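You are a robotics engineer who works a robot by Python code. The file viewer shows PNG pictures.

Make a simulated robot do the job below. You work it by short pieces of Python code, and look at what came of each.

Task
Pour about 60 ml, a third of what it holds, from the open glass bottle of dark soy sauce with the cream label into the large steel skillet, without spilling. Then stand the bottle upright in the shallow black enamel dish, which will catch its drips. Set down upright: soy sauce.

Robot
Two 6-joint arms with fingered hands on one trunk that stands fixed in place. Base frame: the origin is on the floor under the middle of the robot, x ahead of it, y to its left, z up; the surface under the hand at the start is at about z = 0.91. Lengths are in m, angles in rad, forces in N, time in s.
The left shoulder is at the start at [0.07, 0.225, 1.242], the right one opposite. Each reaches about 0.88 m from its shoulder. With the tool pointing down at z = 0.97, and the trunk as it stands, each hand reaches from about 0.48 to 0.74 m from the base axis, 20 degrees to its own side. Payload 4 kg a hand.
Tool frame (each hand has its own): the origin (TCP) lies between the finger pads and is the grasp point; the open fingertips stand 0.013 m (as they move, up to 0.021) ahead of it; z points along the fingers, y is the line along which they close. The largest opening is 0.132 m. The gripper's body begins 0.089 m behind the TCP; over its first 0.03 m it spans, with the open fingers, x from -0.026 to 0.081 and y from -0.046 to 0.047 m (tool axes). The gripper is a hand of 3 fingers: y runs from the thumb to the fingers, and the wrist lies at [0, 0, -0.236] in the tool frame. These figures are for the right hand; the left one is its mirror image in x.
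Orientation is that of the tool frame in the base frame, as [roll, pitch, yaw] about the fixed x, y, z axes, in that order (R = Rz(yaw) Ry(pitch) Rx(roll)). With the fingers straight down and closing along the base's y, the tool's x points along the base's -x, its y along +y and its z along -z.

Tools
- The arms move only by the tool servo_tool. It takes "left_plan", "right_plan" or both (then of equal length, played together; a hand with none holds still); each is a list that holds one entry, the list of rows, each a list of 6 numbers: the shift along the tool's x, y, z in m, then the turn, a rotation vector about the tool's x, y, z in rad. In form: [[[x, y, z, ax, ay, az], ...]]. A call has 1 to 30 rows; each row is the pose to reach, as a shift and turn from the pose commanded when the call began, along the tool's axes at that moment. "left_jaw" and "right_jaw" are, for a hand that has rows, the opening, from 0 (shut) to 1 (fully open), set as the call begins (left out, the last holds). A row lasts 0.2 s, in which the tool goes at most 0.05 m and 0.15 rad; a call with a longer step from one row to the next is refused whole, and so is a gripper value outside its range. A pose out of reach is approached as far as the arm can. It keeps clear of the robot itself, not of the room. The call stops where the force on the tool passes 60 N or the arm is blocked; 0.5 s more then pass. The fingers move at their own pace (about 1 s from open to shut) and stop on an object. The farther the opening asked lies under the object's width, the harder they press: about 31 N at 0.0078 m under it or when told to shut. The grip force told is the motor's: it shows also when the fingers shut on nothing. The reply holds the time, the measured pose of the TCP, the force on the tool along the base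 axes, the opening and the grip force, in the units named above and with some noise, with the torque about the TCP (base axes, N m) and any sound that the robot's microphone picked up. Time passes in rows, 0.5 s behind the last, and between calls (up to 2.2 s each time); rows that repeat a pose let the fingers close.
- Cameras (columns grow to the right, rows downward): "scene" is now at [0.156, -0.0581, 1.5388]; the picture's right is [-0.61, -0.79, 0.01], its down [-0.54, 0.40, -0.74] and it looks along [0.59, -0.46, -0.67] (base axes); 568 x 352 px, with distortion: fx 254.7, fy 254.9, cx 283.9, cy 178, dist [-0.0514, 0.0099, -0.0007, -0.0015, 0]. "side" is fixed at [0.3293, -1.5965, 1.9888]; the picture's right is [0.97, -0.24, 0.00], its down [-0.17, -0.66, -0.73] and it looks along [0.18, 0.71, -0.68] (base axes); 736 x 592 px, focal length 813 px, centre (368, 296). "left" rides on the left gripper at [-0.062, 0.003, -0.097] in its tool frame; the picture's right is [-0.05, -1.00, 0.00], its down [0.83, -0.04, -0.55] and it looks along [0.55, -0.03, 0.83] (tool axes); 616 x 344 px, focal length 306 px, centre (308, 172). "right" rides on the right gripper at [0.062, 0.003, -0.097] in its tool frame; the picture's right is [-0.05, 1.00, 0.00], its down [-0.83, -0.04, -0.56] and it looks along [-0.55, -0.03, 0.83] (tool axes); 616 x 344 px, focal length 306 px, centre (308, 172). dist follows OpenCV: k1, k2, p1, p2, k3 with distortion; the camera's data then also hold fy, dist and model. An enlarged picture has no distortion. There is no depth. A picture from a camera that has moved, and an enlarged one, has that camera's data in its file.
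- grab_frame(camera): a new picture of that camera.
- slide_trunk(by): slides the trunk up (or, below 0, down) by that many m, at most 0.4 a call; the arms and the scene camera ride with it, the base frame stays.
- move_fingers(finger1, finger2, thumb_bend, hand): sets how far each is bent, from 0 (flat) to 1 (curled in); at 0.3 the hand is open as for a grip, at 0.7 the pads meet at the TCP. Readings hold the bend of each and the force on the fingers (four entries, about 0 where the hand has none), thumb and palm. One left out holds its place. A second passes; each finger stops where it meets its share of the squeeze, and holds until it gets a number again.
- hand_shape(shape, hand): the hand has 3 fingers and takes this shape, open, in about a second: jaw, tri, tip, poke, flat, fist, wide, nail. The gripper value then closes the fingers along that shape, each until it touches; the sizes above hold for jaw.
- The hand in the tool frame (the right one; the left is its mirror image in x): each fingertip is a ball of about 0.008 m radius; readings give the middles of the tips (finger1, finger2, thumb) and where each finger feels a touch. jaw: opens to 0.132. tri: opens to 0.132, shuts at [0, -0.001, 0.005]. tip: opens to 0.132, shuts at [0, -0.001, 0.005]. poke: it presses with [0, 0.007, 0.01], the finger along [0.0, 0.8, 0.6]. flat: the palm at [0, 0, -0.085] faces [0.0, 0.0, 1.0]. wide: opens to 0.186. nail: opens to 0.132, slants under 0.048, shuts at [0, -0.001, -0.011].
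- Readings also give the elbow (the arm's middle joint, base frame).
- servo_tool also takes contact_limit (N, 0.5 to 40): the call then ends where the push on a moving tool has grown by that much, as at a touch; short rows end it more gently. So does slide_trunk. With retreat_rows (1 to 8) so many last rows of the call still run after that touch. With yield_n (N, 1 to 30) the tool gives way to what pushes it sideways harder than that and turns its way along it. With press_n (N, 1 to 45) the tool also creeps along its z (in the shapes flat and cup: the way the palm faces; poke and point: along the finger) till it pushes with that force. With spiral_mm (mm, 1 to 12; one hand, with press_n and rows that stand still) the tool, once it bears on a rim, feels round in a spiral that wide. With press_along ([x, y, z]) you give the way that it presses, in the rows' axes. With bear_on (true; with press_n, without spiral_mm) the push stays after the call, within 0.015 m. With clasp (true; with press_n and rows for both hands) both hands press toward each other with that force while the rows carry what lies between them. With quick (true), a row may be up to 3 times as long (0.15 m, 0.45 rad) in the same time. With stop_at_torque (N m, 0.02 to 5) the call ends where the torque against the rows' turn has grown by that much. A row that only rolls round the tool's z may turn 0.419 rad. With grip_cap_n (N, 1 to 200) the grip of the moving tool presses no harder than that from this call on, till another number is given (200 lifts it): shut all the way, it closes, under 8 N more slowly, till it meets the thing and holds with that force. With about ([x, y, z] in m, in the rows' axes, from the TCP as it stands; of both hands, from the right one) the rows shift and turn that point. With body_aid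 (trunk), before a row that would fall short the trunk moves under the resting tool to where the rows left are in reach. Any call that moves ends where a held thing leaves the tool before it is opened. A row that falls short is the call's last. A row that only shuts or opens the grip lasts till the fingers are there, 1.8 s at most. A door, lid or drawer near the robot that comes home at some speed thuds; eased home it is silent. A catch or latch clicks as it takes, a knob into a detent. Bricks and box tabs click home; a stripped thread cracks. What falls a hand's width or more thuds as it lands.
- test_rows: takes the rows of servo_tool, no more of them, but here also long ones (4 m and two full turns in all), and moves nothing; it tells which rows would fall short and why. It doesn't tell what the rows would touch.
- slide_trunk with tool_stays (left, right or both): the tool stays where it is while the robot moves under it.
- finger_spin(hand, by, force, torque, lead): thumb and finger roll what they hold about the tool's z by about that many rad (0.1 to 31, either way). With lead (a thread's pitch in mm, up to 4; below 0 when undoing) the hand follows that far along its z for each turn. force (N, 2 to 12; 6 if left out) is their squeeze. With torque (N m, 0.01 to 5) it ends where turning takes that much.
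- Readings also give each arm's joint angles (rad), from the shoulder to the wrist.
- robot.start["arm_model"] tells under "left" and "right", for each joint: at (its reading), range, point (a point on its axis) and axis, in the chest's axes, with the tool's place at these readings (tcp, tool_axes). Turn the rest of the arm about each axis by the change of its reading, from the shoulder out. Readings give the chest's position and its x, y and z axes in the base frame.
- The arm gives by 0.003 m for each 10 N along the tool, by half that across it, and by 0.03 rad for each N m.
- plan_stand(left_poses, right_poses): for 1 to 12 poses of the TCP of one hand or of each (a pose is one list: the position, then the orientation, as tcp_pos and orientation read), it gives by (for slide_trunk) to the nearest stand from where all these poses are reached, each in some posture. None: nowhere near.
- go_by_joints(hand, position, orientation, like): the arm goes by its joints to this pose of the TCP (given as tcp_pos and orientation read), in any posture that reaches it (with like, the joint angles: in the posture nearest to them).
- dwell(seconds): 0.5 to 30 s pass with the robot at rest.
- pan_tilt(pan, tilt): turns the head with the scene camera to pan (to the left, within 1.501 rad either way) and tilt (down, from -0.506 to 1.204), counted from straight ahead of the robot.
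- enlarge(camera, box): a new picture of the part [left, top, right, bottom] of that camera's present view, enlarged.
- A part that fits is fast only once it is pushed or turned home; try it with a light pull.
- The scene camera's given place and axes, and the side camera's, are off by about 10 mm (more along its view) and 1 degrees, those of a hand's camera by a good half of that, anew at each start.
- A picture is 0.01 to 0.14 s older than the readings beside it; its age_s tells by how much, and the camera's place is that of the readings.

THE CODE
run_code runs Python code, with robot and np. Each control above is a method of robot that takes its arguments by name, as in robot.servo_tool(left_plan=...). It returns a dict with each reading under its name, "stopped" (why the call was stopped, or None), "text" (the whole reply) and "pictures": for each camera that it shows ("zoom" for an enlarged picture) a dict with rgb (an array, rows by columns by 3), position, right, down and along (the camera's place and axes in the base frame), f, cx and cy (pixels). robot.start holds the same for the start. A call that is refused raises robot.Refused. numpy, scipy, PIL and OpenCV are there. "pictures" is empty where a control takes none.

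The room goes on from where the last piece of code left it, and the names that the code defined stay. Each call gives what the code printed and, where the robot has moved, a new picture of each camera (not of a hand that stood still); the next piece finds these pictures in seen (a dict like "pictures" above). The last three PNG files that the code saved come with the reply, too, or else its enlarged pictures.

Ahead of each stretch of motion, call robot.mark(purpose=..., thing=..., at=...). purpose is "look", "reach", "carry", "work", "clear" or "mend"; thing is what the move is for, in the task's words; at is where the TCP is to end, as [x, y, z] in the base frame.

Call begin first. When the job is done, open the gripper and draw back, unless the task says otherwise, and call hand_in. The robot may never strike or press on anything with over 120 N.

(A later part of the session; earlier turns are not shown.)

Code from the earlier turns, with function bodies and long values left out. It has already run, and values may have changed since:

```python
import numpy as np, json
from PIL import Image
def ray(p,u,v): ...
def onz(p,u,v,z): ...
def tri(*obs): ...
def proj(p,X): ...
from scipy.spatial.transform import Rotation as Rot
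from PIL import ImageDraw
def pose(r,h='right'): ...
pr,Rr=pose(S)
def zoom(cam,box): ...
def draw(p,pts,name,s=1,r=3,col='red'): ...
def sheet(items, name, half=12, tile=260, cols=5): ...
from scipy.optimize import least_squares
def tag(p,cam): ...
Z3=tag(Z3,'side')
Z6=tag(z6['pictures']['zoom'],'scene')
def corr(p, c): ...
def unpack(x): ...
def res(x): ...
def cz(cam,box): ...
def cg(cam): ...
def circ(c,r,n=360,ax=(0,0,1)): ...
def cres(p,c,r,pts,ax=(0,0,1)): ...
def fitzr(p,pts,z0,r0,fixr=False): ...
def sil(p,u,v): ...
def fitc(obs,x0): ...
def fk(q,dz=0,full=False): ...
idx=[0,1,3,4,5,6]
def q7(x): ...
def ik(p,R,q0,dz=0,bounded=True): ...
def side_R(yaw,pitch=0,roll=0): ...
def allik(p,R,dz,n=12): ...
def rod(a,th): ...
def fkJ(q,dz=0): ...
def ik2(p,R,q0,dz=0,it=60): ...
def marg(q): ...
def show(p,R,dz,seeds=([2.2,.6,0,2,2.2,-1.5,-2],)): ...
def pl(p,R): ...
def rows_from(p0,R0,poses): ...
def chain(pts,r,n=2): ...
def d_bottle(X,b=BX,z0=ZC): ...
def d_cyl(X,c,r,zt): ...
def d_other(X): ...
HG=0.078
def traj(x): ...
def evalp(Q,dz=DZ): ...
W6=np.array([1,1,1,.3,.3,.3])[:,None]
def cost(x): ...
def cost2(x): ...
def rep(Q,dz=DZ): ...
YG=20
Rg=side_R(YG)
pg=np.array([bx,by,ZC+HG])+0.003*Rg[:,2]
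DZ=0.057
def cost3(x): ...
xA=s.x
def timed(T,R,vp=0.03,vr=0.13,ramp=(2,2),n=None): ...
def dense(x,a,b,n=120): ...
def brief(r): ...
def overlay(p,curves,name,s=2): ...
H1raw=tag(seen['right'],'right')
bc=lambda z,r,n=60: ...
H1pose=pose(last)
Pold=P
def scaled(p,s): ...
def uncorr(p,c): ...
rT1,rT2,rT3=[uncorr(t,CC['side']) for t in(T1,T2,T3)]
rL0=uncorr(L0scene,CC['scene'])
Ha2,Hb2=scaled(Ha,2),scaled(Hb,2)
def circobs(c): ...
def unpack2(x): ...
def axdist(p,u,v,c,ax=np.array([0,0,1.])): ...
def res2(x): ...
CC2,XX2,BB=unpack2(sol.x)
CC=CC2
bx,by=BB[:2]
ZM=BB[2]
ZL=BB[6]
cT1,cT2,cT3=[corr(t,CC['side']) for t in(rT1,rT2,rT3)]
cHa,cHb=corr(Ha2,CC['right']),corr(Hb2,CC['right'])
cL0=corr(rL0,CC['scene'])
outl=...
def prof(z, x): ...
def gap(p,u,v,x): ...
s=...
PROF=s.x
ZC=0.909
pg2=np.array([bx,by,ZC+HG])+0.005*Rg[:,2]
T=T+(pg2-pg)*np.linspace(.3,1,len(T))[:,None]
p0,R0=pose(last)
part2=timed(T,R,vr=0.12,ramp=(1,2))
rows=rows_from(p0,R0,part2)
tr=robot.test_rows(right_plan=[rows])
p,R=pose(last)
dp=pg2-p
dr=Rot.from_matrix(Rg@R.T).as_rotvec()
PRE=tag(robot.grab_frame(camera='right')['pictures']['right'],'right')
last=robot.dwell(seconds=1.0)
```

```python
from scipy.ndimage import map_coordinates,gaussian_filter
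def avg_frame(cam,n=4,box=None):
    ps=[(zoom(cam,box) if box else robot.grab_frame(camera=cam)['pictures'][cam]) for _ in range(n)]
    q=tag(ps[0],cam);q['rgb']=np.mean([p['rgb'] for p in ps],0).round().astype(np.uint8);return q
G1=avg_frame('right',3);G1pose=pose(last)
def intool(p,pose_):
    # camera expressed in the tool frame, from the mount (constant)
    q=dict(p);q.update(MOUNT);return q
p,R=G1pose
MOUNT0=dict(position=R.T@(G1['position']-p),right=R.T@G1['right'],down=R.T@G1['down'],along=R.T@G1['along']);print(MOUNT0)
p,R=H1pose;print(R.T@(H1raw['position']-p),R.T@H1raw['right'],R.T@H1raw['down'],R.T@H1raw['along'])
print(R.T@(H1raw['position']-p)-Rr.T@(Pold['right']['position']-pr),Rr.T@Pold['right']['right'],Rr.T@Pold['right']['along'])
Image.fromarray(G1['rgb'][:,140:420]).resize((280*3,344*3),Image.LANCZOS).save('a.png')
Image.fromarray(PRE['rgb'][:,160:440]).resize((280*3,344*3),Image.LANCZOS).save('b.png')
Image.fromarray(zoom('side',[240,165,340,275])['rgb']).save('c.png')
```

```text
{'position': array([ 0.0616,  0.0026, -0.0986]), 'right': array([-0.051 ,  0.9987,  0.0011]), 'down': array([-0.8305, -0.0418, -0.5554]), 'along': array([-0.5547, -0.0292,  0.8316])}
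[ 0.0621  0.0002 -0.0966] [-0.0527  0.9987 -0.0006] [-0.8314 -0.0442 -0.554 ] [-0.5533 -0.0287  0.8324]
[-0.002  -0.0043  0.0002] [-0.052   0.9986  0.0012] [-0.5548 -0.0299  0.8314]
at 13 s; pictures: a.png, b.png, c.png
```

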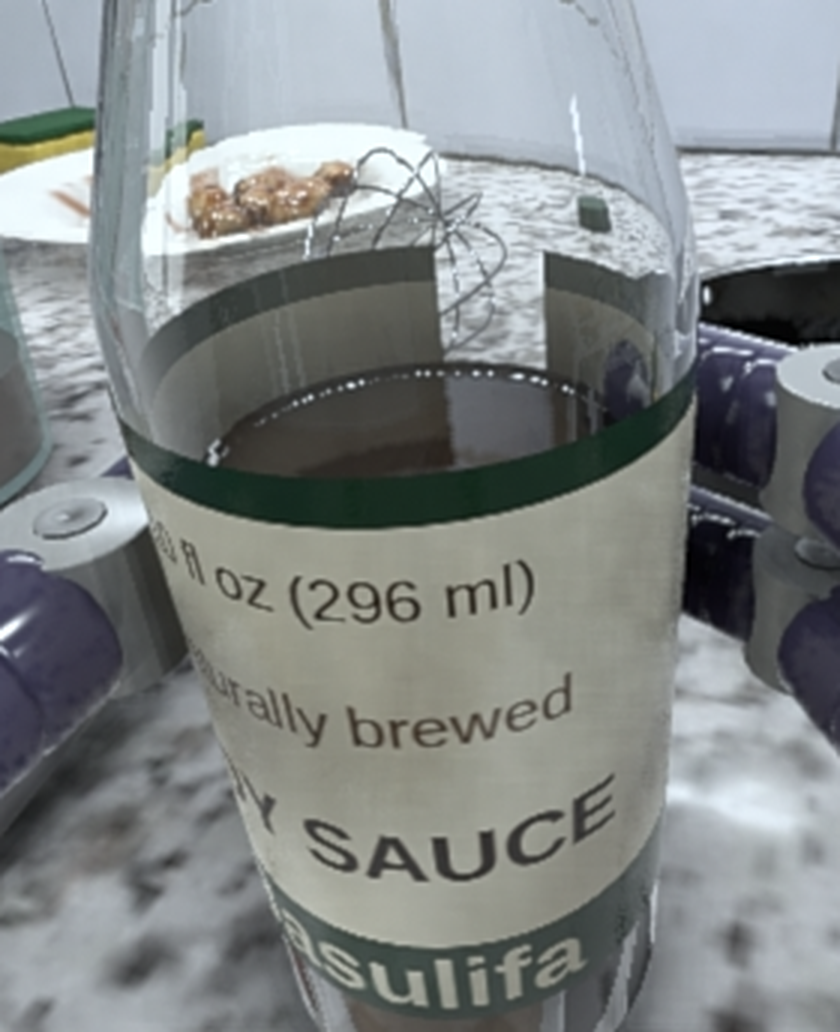

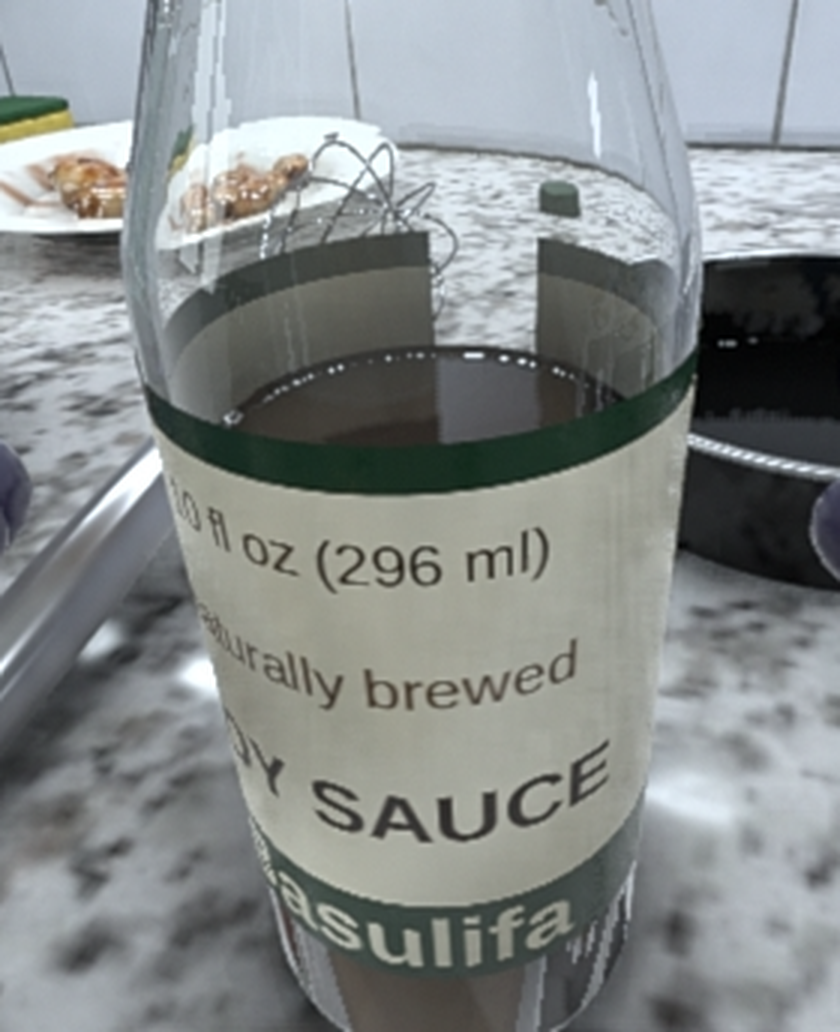

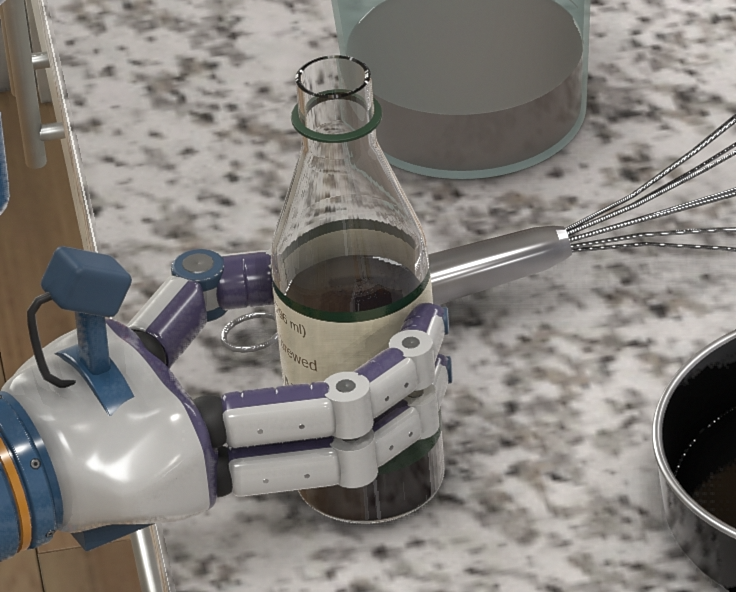

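```python
zA=fitzr(cT2,[(345,412),(250,399),(450,399)],1.009,.0294,True)[0][0];zB=fitzr(cT3,[(370,333),(280,320),(470,318)],.95,.0294,True)[0][0]
hA,hB,hLT,hLB=zA-ZC,zB-ZC,ZL-ZC,BB[8]-ZC;print(hA,hB,hLT,hLB)
Rm=np.stack([[-0.0519,0.9986,0.0006],[-0.8312,-0.0432,-0.5542],[-0.5543,-0.0293,0.8318]],1);U,_,Vt=np.linalg.svd(Rm);Rm=U@Vt
def toolcam(p):
    q=dict(p);q.update(position=np.array([.062,.003,-.097]),right=Rm[:,0],down=Rm[:,1],along=Rm[:,2]);return corr(q,CC['right'])
RB=.0294
def bpose(x): # x: tool-frame point of axis at h=HG (3), tilt toward y, tilt toward z
    a=np.array([1,x[3],x[4]]);a/=np.linalg.norm(a);return np.array(x[:3])-HG*a,a
def edge_model(q,x):
    b,a=bpose(x);pts=[];tans=[];kind=[]
    e=q['position']-b;e-=a*(e@a);D=np.linalg.norm(e);e/=D;f=np.cross(a,e);al=np.arccos(RB/D)
    for h,kd in((hA,0),(hB,1)):
        for t in np.linspace(-.85*al,.85*al,25):
            pts.append(b+h*a+RB*(np.cos(t)*e+np.sin(t)*f));tans.append(-np.sin(t)*e+np.cos(t)*f);kind.append(kd)
    for sg in(-1,1):
        for h in np.linspace(hB+.003,hA-.003,20):
            pts.append(b+h*a+RB*(np.cos(al)*e+sg*np.sin(al)*f));tans.append(a);kind.append(2+(sg>0))
    pts=np.array(pts);u=proj(q,pts);t=proj(q,pts+1e-4*np.array(tans))-u;t/=np.linalg.norm(t,axis=1)[:,None]
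    return u,np.stack([-t[:,1],t[:,0]],1),np.array(kind)
def fit_bottle(p,x0,wins=(5,3,2),name=None):
    q=toolcam(p);g=gaussian_filter(p['rgb'].astype(float),(.6,.6,0));x=np.array(x0,float)
    for w in wins:
        u,n,kind=edge_model(q,x);ss=np.arange(-w-1,w+1.01,.125);tg=[];st=[]
        for ui,ni in zip(u,n):
            ti=np.array([ni[1],-ni[0]])
            v=np.mean([[map_coordinates(g[...,c],(ui+k*ti+np.outer(ss,ni)).T[::-1],order=3 if 0 else 1,mode='nearest') for c in range(3)] for k in(-1,0,1)],0)
            d=np.linalg.norm(v[:,16:]-v[:,:-16],axis=0);sc=ss[8:-8];i=np.argmax(d);m=np.abs(sc-sc[i])<1.2;ww=np.maximum(d[m]-.7*d[i],0)
            tg.append(ui+ni*(ww@sc[m]/ww.sum()));st.append(d[i])
        tg=np.array(tg);wt=(np.array(st)>22)*(tg[:,1]<342)
        def f(x):
            u2,n2,_=edge_model(q,x);return ((u2-tg)*n2).sum(1)*wt
        s=least_squares(f,x,x_scale=[1e-3]*3+[1e-2]*2,loss='cauchy',f_scale=.3);x=s.x
    if name:
        im=Image.fromarray(p['rgb']).resize((616*2,344*2),Image.LANCZOS);d=ImageDraw.Draw(im)
        for (uu,vv),w_ in zip(edge_model(q,x)[0],wt): d.rectangle([uu*2,vv*2,uu*2+1,vv*2+1],fill='red' if w_ else 'blue')
        im.save(name)
    return x,float(np.median(np.abs(s.fun[wt>0]))),int(wt.sum())
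def init_from(p,ptsA,ptsB,sl,x0):
    q=toolcam(p)
    def f(x):
        b,a=bpose(x);return np.concatenate([cres(q,b+hA*a,RB,ptsA,a),cres(q,b+hB*a,RB,ptsB,a),[(abs(axdist(q,u,v,b,a))-RB)*3000 for u,v in sl]])
    return least_squares(f,x0,x_scale=[1e-3]*3+[1e-2]*2).x
cv=lambda L,o:[((u+.5)/3-.5+o,(v+.5)/3-.5) for u,v in L]
xg=init_from(G1,cv([(200,500),(290,523),(380,528),(480,519),(580,490),(650,452)],140),cv([(350,935),(430,948),(520,938),(600,900)],140),cv([(120,425),(270,890),(696,385),(683,620),(664,820)],140),[0,-.007,-.011,0,0])
xp=init_from(PRE,cv([(230,470),(400,494),(560,470),(650,425)],160),cv([(330,885),(440,907),(560,880)],160),cv([(146,400),(245,820),(697,380),(645,790)],160),[0,0,-.005,0,0])
print(xg,xp)
fg=fit_bottle(G1,xg,name='a.png');fp=fit_bottle(PRE,xp,name='b.png');print(fg,fp)
def tiltworld(p,x):
    Rc=np.stack([p['right'],p['down'],p['along']],1)@Rm.T;return Rc@bpose(x)[1]
print('world axis pre',tiltworld(PRE,fp[0]),'grasp',tiltworld(G1,fg[0]),G1pose[1]@bpose(fg[0])[1])
```

```text
0.10009744033975343 0.04256215151829579 0.10489762755434806 0.026833650928431263
[-0.001  -0.0038 -0.009   0.0019  0.0127] [-0.0003  0.0027 -0.0046  0.0117  0.0028]
(array([-0.0002, -0.004 , -0.0094,  0.0042,  0.0005]), 0.14925204080492455, 86) (array([-0.0005,  0.0028, -0.0043,  0.0071, -0.001 ]), 0.14084482276765226, 84)
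world axis pre [0.0029 0.001  0.9999] grasp [-0.0029 -0.005   1.    ] [-0.0034 -0.0063  1.    ]
at 13 s; pictures: a.png, b.png
```

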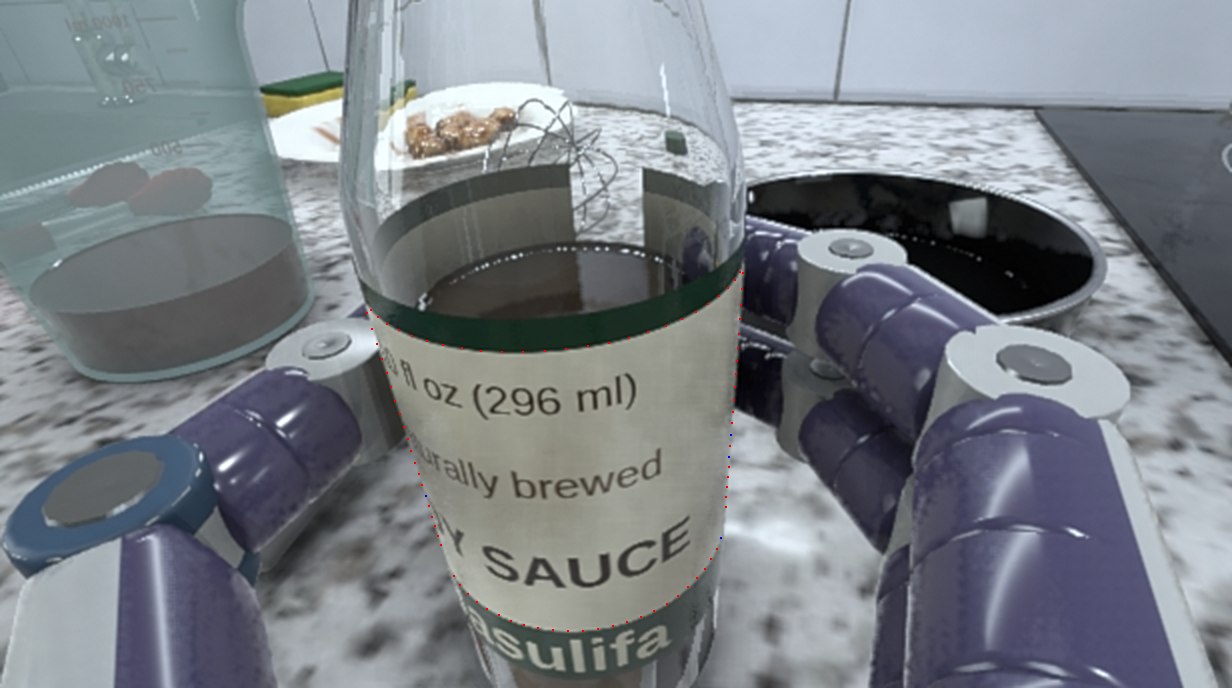

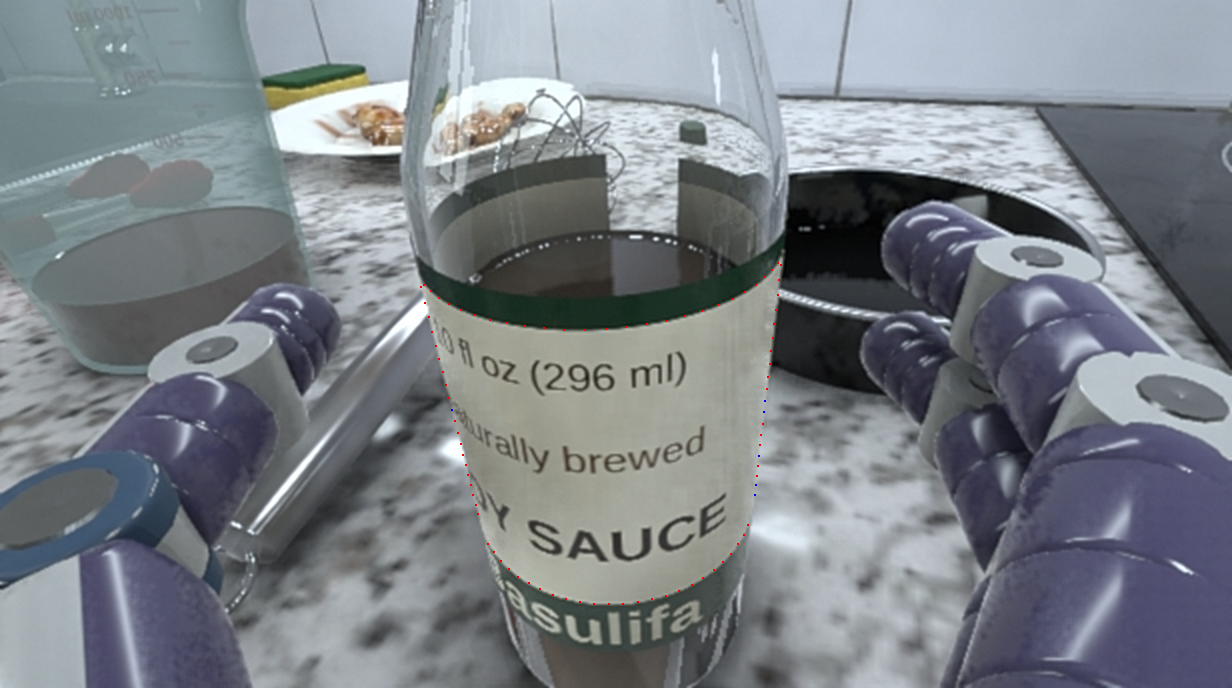

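```python
HM=ZM-ZC;HBOT=.005
hs=np.linspace(HBOT,HM,1500);dh=hs[1]-hs[0]
def rin(h): return prof(h+ZC,PROF)-np.interp(h,[0,.11,.161,.2],[.0023,.0023,.0019,.0019])
ri=rin(hs)
def vol(theta,head=0):
    # theta tilt from upright (deg); head: level above the lip's lowest inner point
    t=np.radians(theta);y=-ri[-1]+(head+(HM-hs)*np.cos(t))/np.sin(t)
    c=np.clip(y/ri,-1,1);return ((ri**2*(np.pi-np.arccos(c)+c*np.sqrt(1-c*c))).sum()*dh)*1e6
def volup(h): return (np.pi*ri[hs<h]**2).sum()*dh*1e6
print('capacity',volup(1),'start',volup(.089),volup(.088))
for th in np.arange(77,90.1,1): print(th,[round(vol(th,hd),1) for hd in(0,.001,.002,.003,.005)])
cG=toolcam(G1);b,a=bpose(fg[0])
for r_ in(.0265,.027):
    s=least_squares(lambda x:cres(cG,b+x[0]*a,r_,cv([(440,363),(330,371),(540,368)],140),a),[.088],x_scale=1e-3);print('level',r_,s.x,s.fun)
s=least_squares(lambda x:cres(cG,b+x[0]*a,RB,cv([(425,246),(330,254),(550,250)],140),a),[.104],x_scale=1e-3);print('far label top',s.x,hLT)
```

```text
capacity 315.93302568724266 start 192.4408980915066 190.19341315029195
77.0 [np.float64(247.4), np.float64(253.3), np.float64(258.9), np.float64(264.4), np.float64(274.7)]
78.0 [np.float64(237.1), np.float64(243.6), np.float64(249.9), np.float64(255.9), np.float64(267.4)]
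79.0 [np.float64(225.1), np.float64(232.1), np.float64(239.1), np.float64(245.8), np.float64(258.6)]
80.0 [np.float64(212.0), np.float64(219.3), np.float64(226.7), np.float64(233.9), np.float64(247.9)]
81.0 [np.float64(198.1), np.float64(205.7), np.float64(213.3), np.float64(220.8), np.float64(235.6)]
82.0 [np.float64(183.7), np.float64(191.5), np.float64(199.2), np.float64(207.0), np.float64(222.4)]
83.0 [np.float64(169.0), np.float64(176.9), np.float64(184.7), np.float64(192.6), np.float64(208.4)]
84.0 [np.float64(154.1), np.float64(162.0), np.float64(169.9), np.float64(177.9), np.float64(193.9)]
85.0 [np.float64(139.2), np.float64(147.0), np.float64(154.9), np.float64(163.0), np.float64(179.1)]
86.0 [np.float64(124.2), np.float64(132.0), np.float64(139.9), np.float64(147.9), np.float64(164.1)]
87.0 [np.float64(109.4), np.float64(117.1), np.float64(124.9), np.float64(132.8), np.float64(149.0)]
88.0 [np.float64(94.9), np.float64(102.4), np.float64(110.0), np.float64(117.9), np.float64(133.9)]
89.0 [np.float64(80.8), np.float64(88.0), np.float64(95.4), np.float64(103.1), np.float64(118.9)]
90.0 [np.float64(67.1), np.float64(74.0), np.float64(81.2), np.float64(88.7), np.float64(104.2)]
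level 0.0265 [0.0897] [ 1.2986 -1.6627  0.396 ]
level 0.027 [0.0895] [ 1.2557 -1.6757  0.451 ]
far label top [0.1044] 0.10489762755434806
at 13 s; pictures: none, as the robot has not moved
```

```python
def onx(q,u,v,x):
    o,d=ray(q,u,v);return o+d*(x-o[0])/d[0]
print('knuckle',onx(cG,517,182,.023),'mid',onx(cG,425,124,.023),'thumb',onx(cG,47,243,.012),onx(cG,163,172,.011))
cZ3=corr(Z3,CC['side']);cZ6=corr(Z6,CC['scene']);cPR=corr(Pold['right'],CC['right'])
K1=cz('scene',[285,140,385,220]);Image.fromarray(K1['rgb']).resize((1136,702),Image.LANCZOS).save('a.png')
SK=fitc([(cZ3,[(147,378),(599,370),(370,209),(385,537),(200,272),(215,485),(530,258)]),(cZ6,[(151,155),(280,73),(330,275),(200,235),(185,100)]),(cPR,[(103,125),(30,187),(75,50)])],[.57,-.64,.96,.14]);print(SK);SK=SK[0];DI=BB[10:14]
HG2=np.array(chain([(.012,.033,-.088),(.012,.05,-.043),(.012,.042,-.014),(.012,.024,.004)],.012)+chain([(-.012,.033,-.088),(-.012,.05,-.043),(-.012,.042,-.014),(-.012,.024,.004)],.012)+chain([(0,-.03,-.088),(0,-.058,-.05),(0,-.053,-.018),(0,-.039,.004)],.013)
 +[[0,0,-.128,.047],[.066,0,-.103,.025],[0,0,-.17,.046],[-.04,0,-.15,.025],[0,0,-.236,.06]])
XB=fg[0].copy();XB[1]=-.0055
def bottle_pts(x):
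    b,a=bpose(x);return np.vstack([circ(b+h*a,prof(h+ZC,PROF),24,a) for h in np.linspace(0,HM,14)])
def d_scene(X):
    return np.stack([d_cyl(X,SK[:2],SK[3],SK[2]),d_cyl(X,DI[:2],DI[3],DI[2]),np.hypot(np.maximum(.40-X[:,0],0),np.maximum(X[:,2]-ZC,0))])
def lip(p,R,x=None):
    b,a=bpose(XB if x is None else x);m=p+R@(b+HM*a);aw=R@a;dn=np.array([0,0,-1.])+aw*aw[2];n=np.linalg.norm(dn)
    return m+.0116*dn/max(n,1e-6),np.degrees(np.arccos(aw[2]))
def check(poses,q):
    BP=bottle_pts(XB)
    for k,(p,R) in enumerate(poses):
        q,e=ik2(p,R,q,DZ);l,t=lip(p,R)
        print(k,np.round(p,3),'tilt %.1f'%t,'lip',np.round(l-[SK[0],SK[1],0],3),'hand',np.round((d_scene(p+HG2[:,:3]@R.T)-HG2[:,3]).min(1),3),'bot',np.round(d_scene(p+BP@R.T).min(1),3),np.round(q[idx],2),'s %.3f e %.0e'%(np.linalg.svd(fkJ(q,DZ)[2]*W6)[1][-1],e))
ss=lambda t,a,b:(lambda u:u*u*(3-2*u))(np.clip((t-a)/(b-a),0,1))
YP=-11;dP=side_R(YP)[:,1]
pP=np.array([SK[0],SK[1],1.040])-0.137*dP+0.0094*side_R(YP)[:,2];print(pP)
p0,R0=pose(last);n=29;carry=[]
Rerr=Rot.from_matrix(R0@side_R(YG).T).as_rotvec()
for t in np.arange(1,n+1)/n:
    p=np.array([p0[0]+(pP[0]-p0[0])*ss(t,.06,.66),p0[1]+(pP[1]-p0[1])*ss(t,.11,.74),p0[2]+(1.05-p0[2])*ss(t,-.01,.3)+(pP[2]-1.05)*ss(t,.6,1)])
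    R=Rot.from_rotvec(Rerr*(1-ss(t,.1,.4))).as_matrix()@side_R(YG+(YP-YG)*ss(t,.06,.6),0,76.7*ss(t,.33,1.0))
    carry.append((p,R))
check(carry,np.array(last['right_joint angles']))
rows=rows_from(p0,R0,carry);print(robot.test_rows(right_plan=[rows])['text'])
print(np.round([Rot.from_matrix(a[1]@b[1].T).magnitude() for a,b in zip(carry[1:],carry[:-1])],3))
```

```text
knuckle [ 0.023   0.0496 -0.0463] mid [ 0.023   0.0397 -0.0169] thumb [ 0.012  -0.0553 -0.0487] [ 0.011  -0.0405 -0.0184]
(array([ 0.582 , -0.6501,  0.9648,  0.1594]), array([-2.4,  0.2, -0.9, -0.4,  2.5,  2.1,  1.2, -0.2, -2. , -1. , -0.4,
       -0.6, -0.4,  0.3,  0.6]))
[ 0.6173 -0.5174  1.04  ]
0 [ 0.487 -0.299  0.992] tilt 0.4 lip [-0.112  0.342  1.102] hand [0.142 0.077 0.041] bot [0.18  0.081 0.004] [ 1.71  0.86  2.05  1.94 -1.64 -1.98] s 0.060 e 2e-07
1 [ 0.487 -0.299  0.998] tilt 0.4 lip [-0.111  0.342  1.109] hand [0.143 0.08  0.047] bot [0.18  0.081 0.011] [ 1.74  0.9   2.07  1.92 -1.6  -1.99] s 0.057 e 6e-07
2 [ 0.489 -0.299  1.007] tilt 0.4 lip [-0.11   0.342  1.117] hand [0.144 0.083 0.053] bot [0.18  0.079 0.019] [ 1.78  0.94  2.1   1.91 -1.56 -2.01] s 0.052 e 8e-07
3 [ 0.493 -0.3    1.017] tilt 0.4 lip [-0.105  0.341  1.128] hand [0.144 0.086 0.058] bot [0.177 0.075 0.03 ] [ 1.83  0.97  2.13  1.92 -1.52 -2.03] s 0.048 e 6e-07
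4 [ 0.499 -0.305  1.027] tilt 0.4 lip [-0.099  0.336  1.138] hand [0.142 0.088 0.064] bot [0.172 0.068 0.04 ] [ 1.88  1.02  2.16  1.94 -1.48 -2.05] s 0.044 e 9e-07
5 [ 0.507 -0.313  1.037] tilt 0.4 lip [-0.09   0.329  1.147] hand [0.138 0.09  0.07 ] bot [0.162 0.06  0.049] [ 1.94  1.06  2.17  1.96 -1.43 -2.07] s 0.040 e 7e-07
6 [ 0.516 -0.324  1.044] tilt 0.3 lip [-0.08   0.318  1.155] hand [0.131 0.091 0.075] bot [0.15  0.052 0.057] [ 1.99  1.09  2.18  2.   -1.4  -2.08] s 0.037 e 1e-06
7 [ 0.525 -0.337  1.049] tilt 0.3 lip [-0.069  0.305  1.16 ] hand [0.123 0.091 0.077] bot [0.136 0.043 0.062] [ 2.02  1.1   2.18  2.05 -1.39 -2.08] s 0.037 e 2e-06
8 [ 0.536 -0.351  1.05 ] tilt 0.3 lip [-0.056  0.291  1.161] hand [0.111 0.089 0.077] bot [0.12  0.035 0.063] [ 2.02  1.07  2.15  2.12 -1.41 -2.07] s 0.040 e 1e-06
9 [ 0.547 -0.368  1.05 ] tilt 0.4 lip [-0.044  0.275  1.161] hand [0.098 0.087 0.076] bot [0.103 0.03  0.063] [ 2.02  1.04  2.13  2.19 -1.43 -2.04] s 0.044 e 1e-06
10 [ 0.558 -0.385  1.05 ] tilt 1.4 lip [-0.033  0.256  1.16 ] hand [0.086 0.086 0.076] bot [0.087 0.028 0.062] [ 2.02  1.01  2.09  2.25 -1.45 -1.99] s 0.048 e 1e-06
11 [ 0.569 -0.402  1.05 ] tilt 3.5 lip [-0.022  0.235  1.16 ] hand [0.074 0.086 0.076] bot [0.071 0.028 0.061] [ 2.02  0.98  2.06  2.32 -1.45 -1.92] s 0.053 e 1e-06
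12 [ 0.58 -0.42  1.05] tilt 6.6 lip [-0.013  0.212  1.159] hand [0.063 0.087 0.076] bot [0.057 0.028 0.061] [ 2.02  0.96  2.02  2.37 -1.45 -1.84] s 0.057 e 1e-06
13 [ 0.59  -0.438  1.05 ] tilt 10.4 lip [-0.005  0.188  1.158] hand [0.055 0.089 0.077] bot [0.045 0.03  0.06 ] [ 2.02  0.94  1.97  2.42 -1.43 -1.74] s 0.061 e 1e-06
14 [ 0.599 -0.455  1.05 ] tilt 14.9 lip [0.002 0.163 1.155] hand [0.049 0.093 0.077] bot [0.035 0.033 0.059] [ 2.02  0.94  1.93  2.45 -1.42 -1.64] s 0.064 e 6e-07
15 [ 0.606 -0.471  1.05 ] tilt 19.9 lip [0.007 0.139 1.152] hand [0.045 0.098 0.078] bot [0.027 0.037 0.059] [ 2.02  0.94  1.89  2.47 -1.39 -1.52] s 0.067 e 3e-07
16 [ 0.612 -0.485  1.05 ] tilt 25.3 lip [0.011 0.115 1.147] hand [0.041 0.103 0.08 ] bot [0.021 0.043 0.06 ] [ 2.02  0.94  1.85  2.47 -1.36 -1.41] s 0.069 e 5e-07
17 [ 0.616 -0.497  1.05 ] tilt 31.0 lip [0.013 0.094 1.142] hand [0.037 0.107 0.082] bot [0.018 0.049 0.062] [ 2.02  0.96  1.81  2.45 -1.33 -1.29] s 0.069 e 1e-06
18 [ 0.617 -0.507  1.049] tilt 36.9 lip [0.013 0.075 1.134] hand [0.033 0.111 0.081] bot [0.018 0.055 0.064] [ 2.02  0.98  1.78  2.43 -1.3  -1.17] s 0.069 e 6e-07
19 [ 0.617 -0.513  1.049] tilt 42.8 lip [0.011 0.06  1.126] hand [0.029 0.113 0.08 ] bot [0.02  0.058 0.066] [ 2.02  0.99  1.76  2.41 -1.29 -1.06] s 0.068 e 2e-07
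20 [ 0.617 -0.517  1.048] tilt 48.6 lip [0.01  0.049 1.116] hand [0.026 0.113 0.079] bot [0.025 0.058 0.069] [ 2.02  0.99  1.75  2.4  -1.28 -0.95] s 0.069 e 7e-08
21 [ 0.617 -0.517  1.047] tilt 54.2 lip [0.008 0.043 1.106] hand [0.022 0.11  0.078] bot [0.03  0.056 0.072] [ 2.01  0.99  1.75  2.41 -1.29 -0.84] s 0.069 e 3e-08
22 [ 0.617 -0.517  1.045] tilt 59.5 lip [0.007 0.038 1.096] hand [0.019 0.106 0.075] bot [0.034 0.055 0.076] [ 2.    0.99  1.75  2.41 -1.29 -0.75] s 0.070 e 3e-08
23 [ 0.617 -0.517  1.044] tilt 64.3 lip [0.007 0.034 1.086] hand [0.017 0.103 0.073] bot [0.038 0.055 0.08 ] [ 2.    0.98  1.74  2.41 -1.3  -0.66] s 0.070 e 2e-08
24 [ 0.617 -0.517  1.043] tilt 68.5 lip [0.006 0.031 1.078] hand [0.015 0.099 0.071] bot [0.041 0.055 0.083] [ 1.99  0.98  1.74  2.41 -1.3  -0.58] s 0.071 e 2e-08
25 [ 0.617 -0.517  1.042] tilt 72.0 lip [0.006 0.029 1.07 ] hand [0.014 0.096 0.069] bot [0.043 0.056 0.086] [ 1.99  0.97  1.74  2.42 -1.31 -0.52] s 0.071 e 1e-08
26 [ 0.617 -0.517  1.041] tilt 74.7 lip [0.006 0.028 1.064] hand [0.013 0.094 0.068] bot [0.044 0.058 0.088] [ 1.98  0.97  1.74  2.42 -1.31 -0.47] s 0.072 e 7e-06
27 [ 0.617 -0.517  1.04 ] tilt 76.3 lip [0.005 0.028 1.06 ] hand [0.012 0.093 0.068] bot [0.044 0.059 0.09 ] [ 1.98  0.97  1.73  2.42 -1.31 -0.44] s 0.072 e 4e-06
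28 [ 0.617 -0.517  1.04 ] tilt 76.9 lip [0.005 0.027 1.059] hand [0.012 0.092 0.068] bot [0.045 0.059 0.09 ] [ 1.98  0.97  1.73  2.42 -1.31 -0.43] s 0.072 e 9e-07
every row is in reach
right fingertips at the last pose, as now bent (base frame): [[0.617, -0.535, 1.018], [0.621, -0.512, 1.012], [0.622, -0.51, 1.075]]
[0.    0.01  0.02  0.03  0.037 0.043 0.047 0.05  0.051 0.054 0.061 0.069
 0.077 0.084 0.09  0.095 0.1   0.103 0.103 0.102 0.098 0.092 0.084 0.073
 0.061 0.046 0.029 0.01 ]
at 13 s; pictures: scene, side, a.png
```

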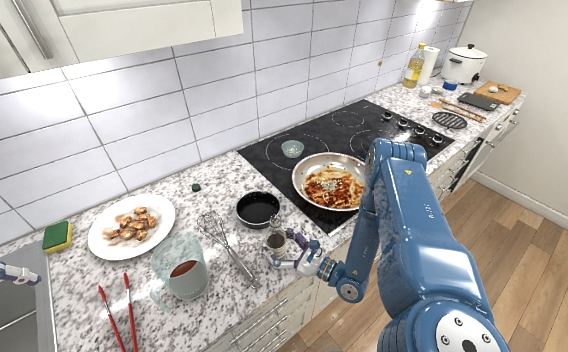

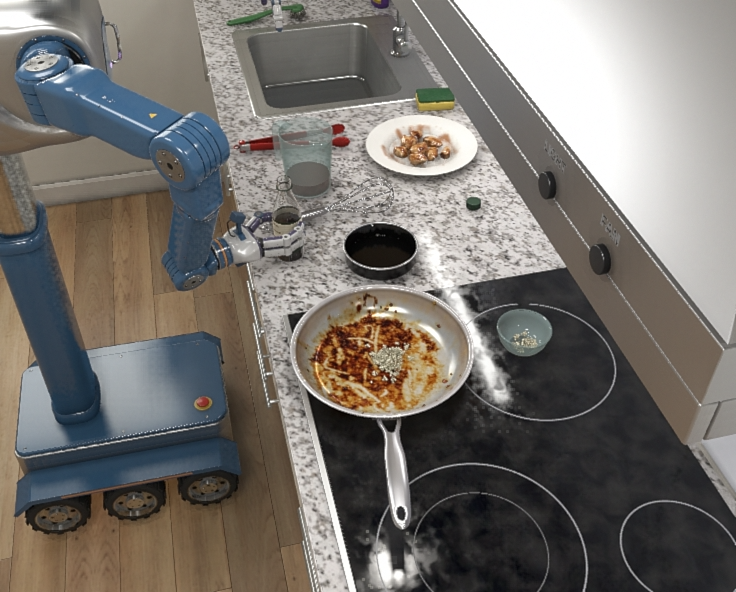

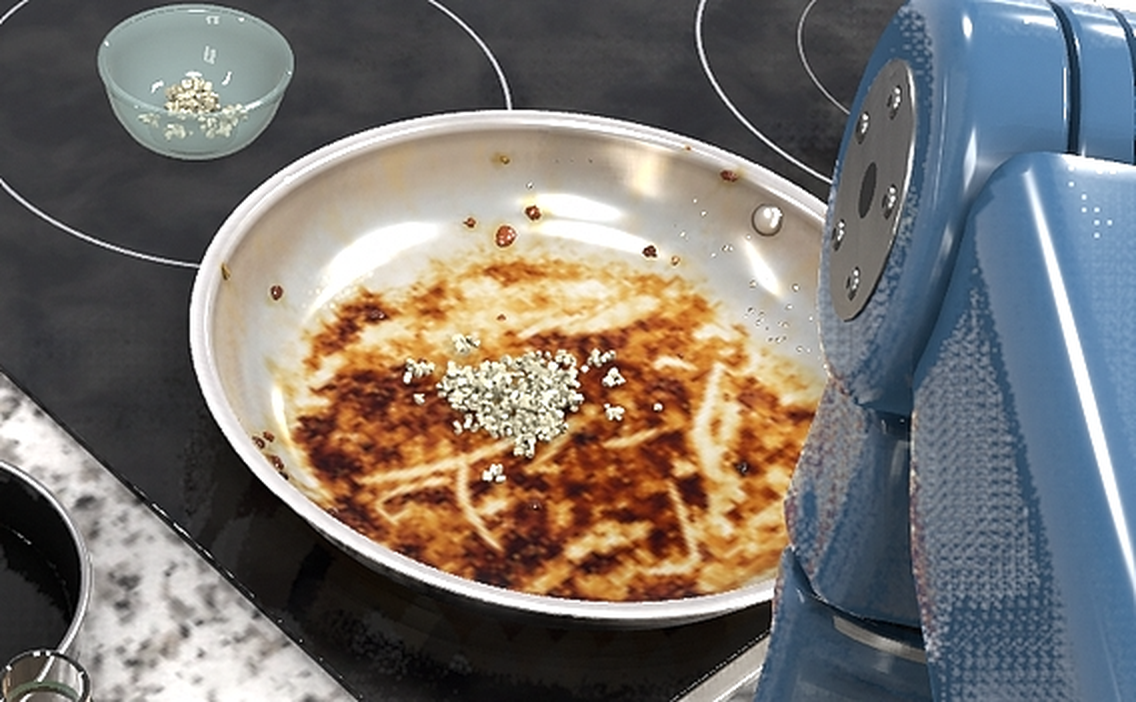

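```python
carry=[(p+[0,0,.003*ss((k+1)/n,.2,.7)],R) for k,(p,R) in enumerate(carry)];pP=carry[-1][0].copy()
rows=rows_from(p0,R0,carry)
robot.mark(purpose='carry',thing='soy sauce bottle to the skillet',at=[float(v) for v in pP])
last=robot.servo_tool(right_plan=[rows]);brief(last)
p,R=pose(last);print(p-pP,lip(p,R))
```

```text
stopped stopped in row 9 (right hand): the held thing left the tool; the commanded pose is now the measured one
time_s 15.2
right_tcp_pos [0.5116, -0.3227, 1.0431]
right_orientation [-0.687, -1.564, -2.248]
right_ft_force [0.3, 0.4, 0.2]
right_moment [-0.01, 0.0, -0.04]
right_grip_width 0.0027
right_finger_force 30.9
right_bend [0.76, 0.76, 0.66]
right_finger forces [0.0, 0.0, 0.0, 0.1, 0.4, 0.0]
right_fingertips [[0.012, -0.0059, 0.0013], [-0.0119, -0.0064, 0.0011], [0.0004, -0.009, -0.0002]]
right_joint angles [1.963, 1.07, 0.0, 2.178, 2.004, -1.429, -2.073]
trunk travel left (down, up) [-0.834, 0.006]
chest axes [[0.9998, 0.0, -0.0187], [0.0, 1.0, 0.0], [0.0187, 0.0, 0.9998]]
['right_touch: [-, -, [-0.0054, -0.027, -0.0671]]']
[-0.1057  0.1947  0.0001] (array([ 0.4974, -0.3313,  1.1536]), np.float64(0.5576120326472357))
at 16 s; pictures: scene, right, side
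```

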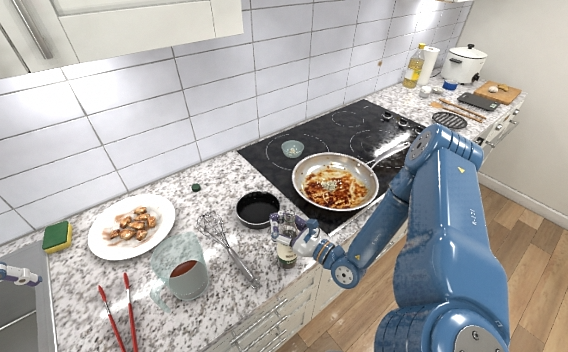

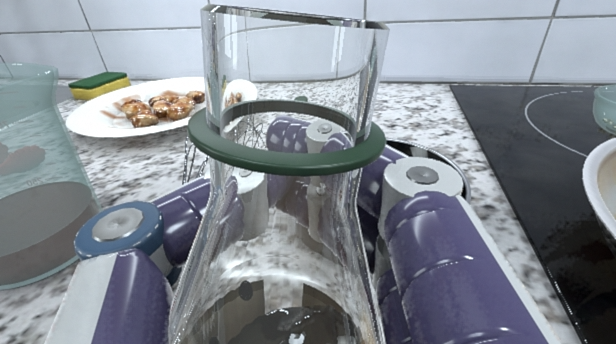

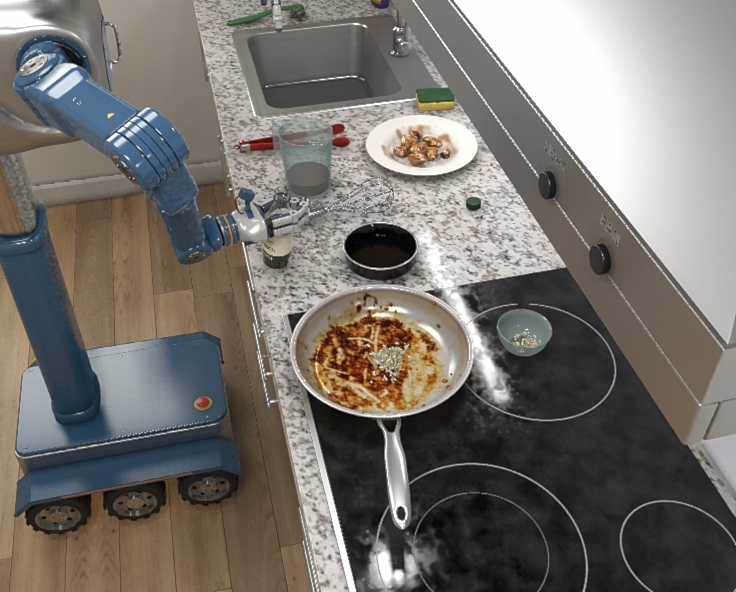

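```python
print(last['text'])
M1=cz('side',[225,175,335,280]);M2=cz('scene',[250,200,330,280]);M3=tag(robot.grab_frame(camera='right')['pictures']['right'],'right')
Image.fromarray(M1['rgb']).resize((1472,1184),Image.LANCZOS).save('a.png');Image.fromarray(M2['rgb']).resize((1136,702),Image.LANCZOS).save('b.png');Image.fromarray(M3['rgb']).resize((1232,688),Image.LANCZOS).save('c.png')
```

```text
time_s: 15.2
left_tcp_pos: [0.5445, 0.2247, 1.2031]
left_orientation: [-3.14, -0.002, -3.142]
left_ft_force: [-0.2, 0.3, 0.4]
left_moment: [0.02, -0.04, 0.0]
left_grip_width: 0.1319
left_finger_force: 0.0
left_shape: jaw
left_bend: [0.3, 0.3, 0.3]
left_finger forces: [0.0, 0.1, 0.0, 0.0, 0.0, 0.1]
left_fingertips: [[-0.0118, 0.0745, 0.0049], [0.0121, 0.0739, 0.0057], [-0.0007, -0.075, 0.0035]]
left_joint angles: [2.719, 0.0, 0.0, 1.677, 0.0, -1.026, 1.571]
left_elbow: [0.2307, 0.226, 1.583]
right_tcp_pos: [0.5116, -0.3227, 1.0431]
right_orientation: [-0.687, -1.564, -2.248]
right_ft_force: [0.3, 0.4, 0.2]
right_moment: [-0.01, 0.0, -0.04]
right_grip_width: 0.0027
right_finger_force: 30.9
right_shape: jaw
right_bend: [0.76, 0.76, 0.66]
right_finger forces: [0.0, 0.0, 0.0, 0.1, 0.4, 0.0]
right_fingertips: [[0.012, -0.0059, 0.0013], [-0.0119, -0.0064, 0.0011], [0.0004, -0.009, -0.0002]]
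right_touch: [-, -, [-0.0054, -0.027, -0.0671]]
right_joint angles: [1.963, 1.07, 0.0, 2.178, 2.004, -1.429, -2.073]
right_elbow: [0.2245, -0.5082, 1.3329]
right joints allow a turn about the tool's z of: [4.887, -0.873]
trunk travel left (down, up): [-0.834, 0.006]
chest position: [0.0237, 0.0002, 1.3009]
chest axes: [[0.9998, 0.0, -0.0187], [0.0, 1.0, 0.0], [0.0187, 0.0, 0.9998]]
head pan, tilt: [-0.654, 0.717]
stopped in row 9 (right hand): the held thing left the tool; the commanded pose is now the measured one
at 17 s; pictures: a.png, b.png, c.png
```

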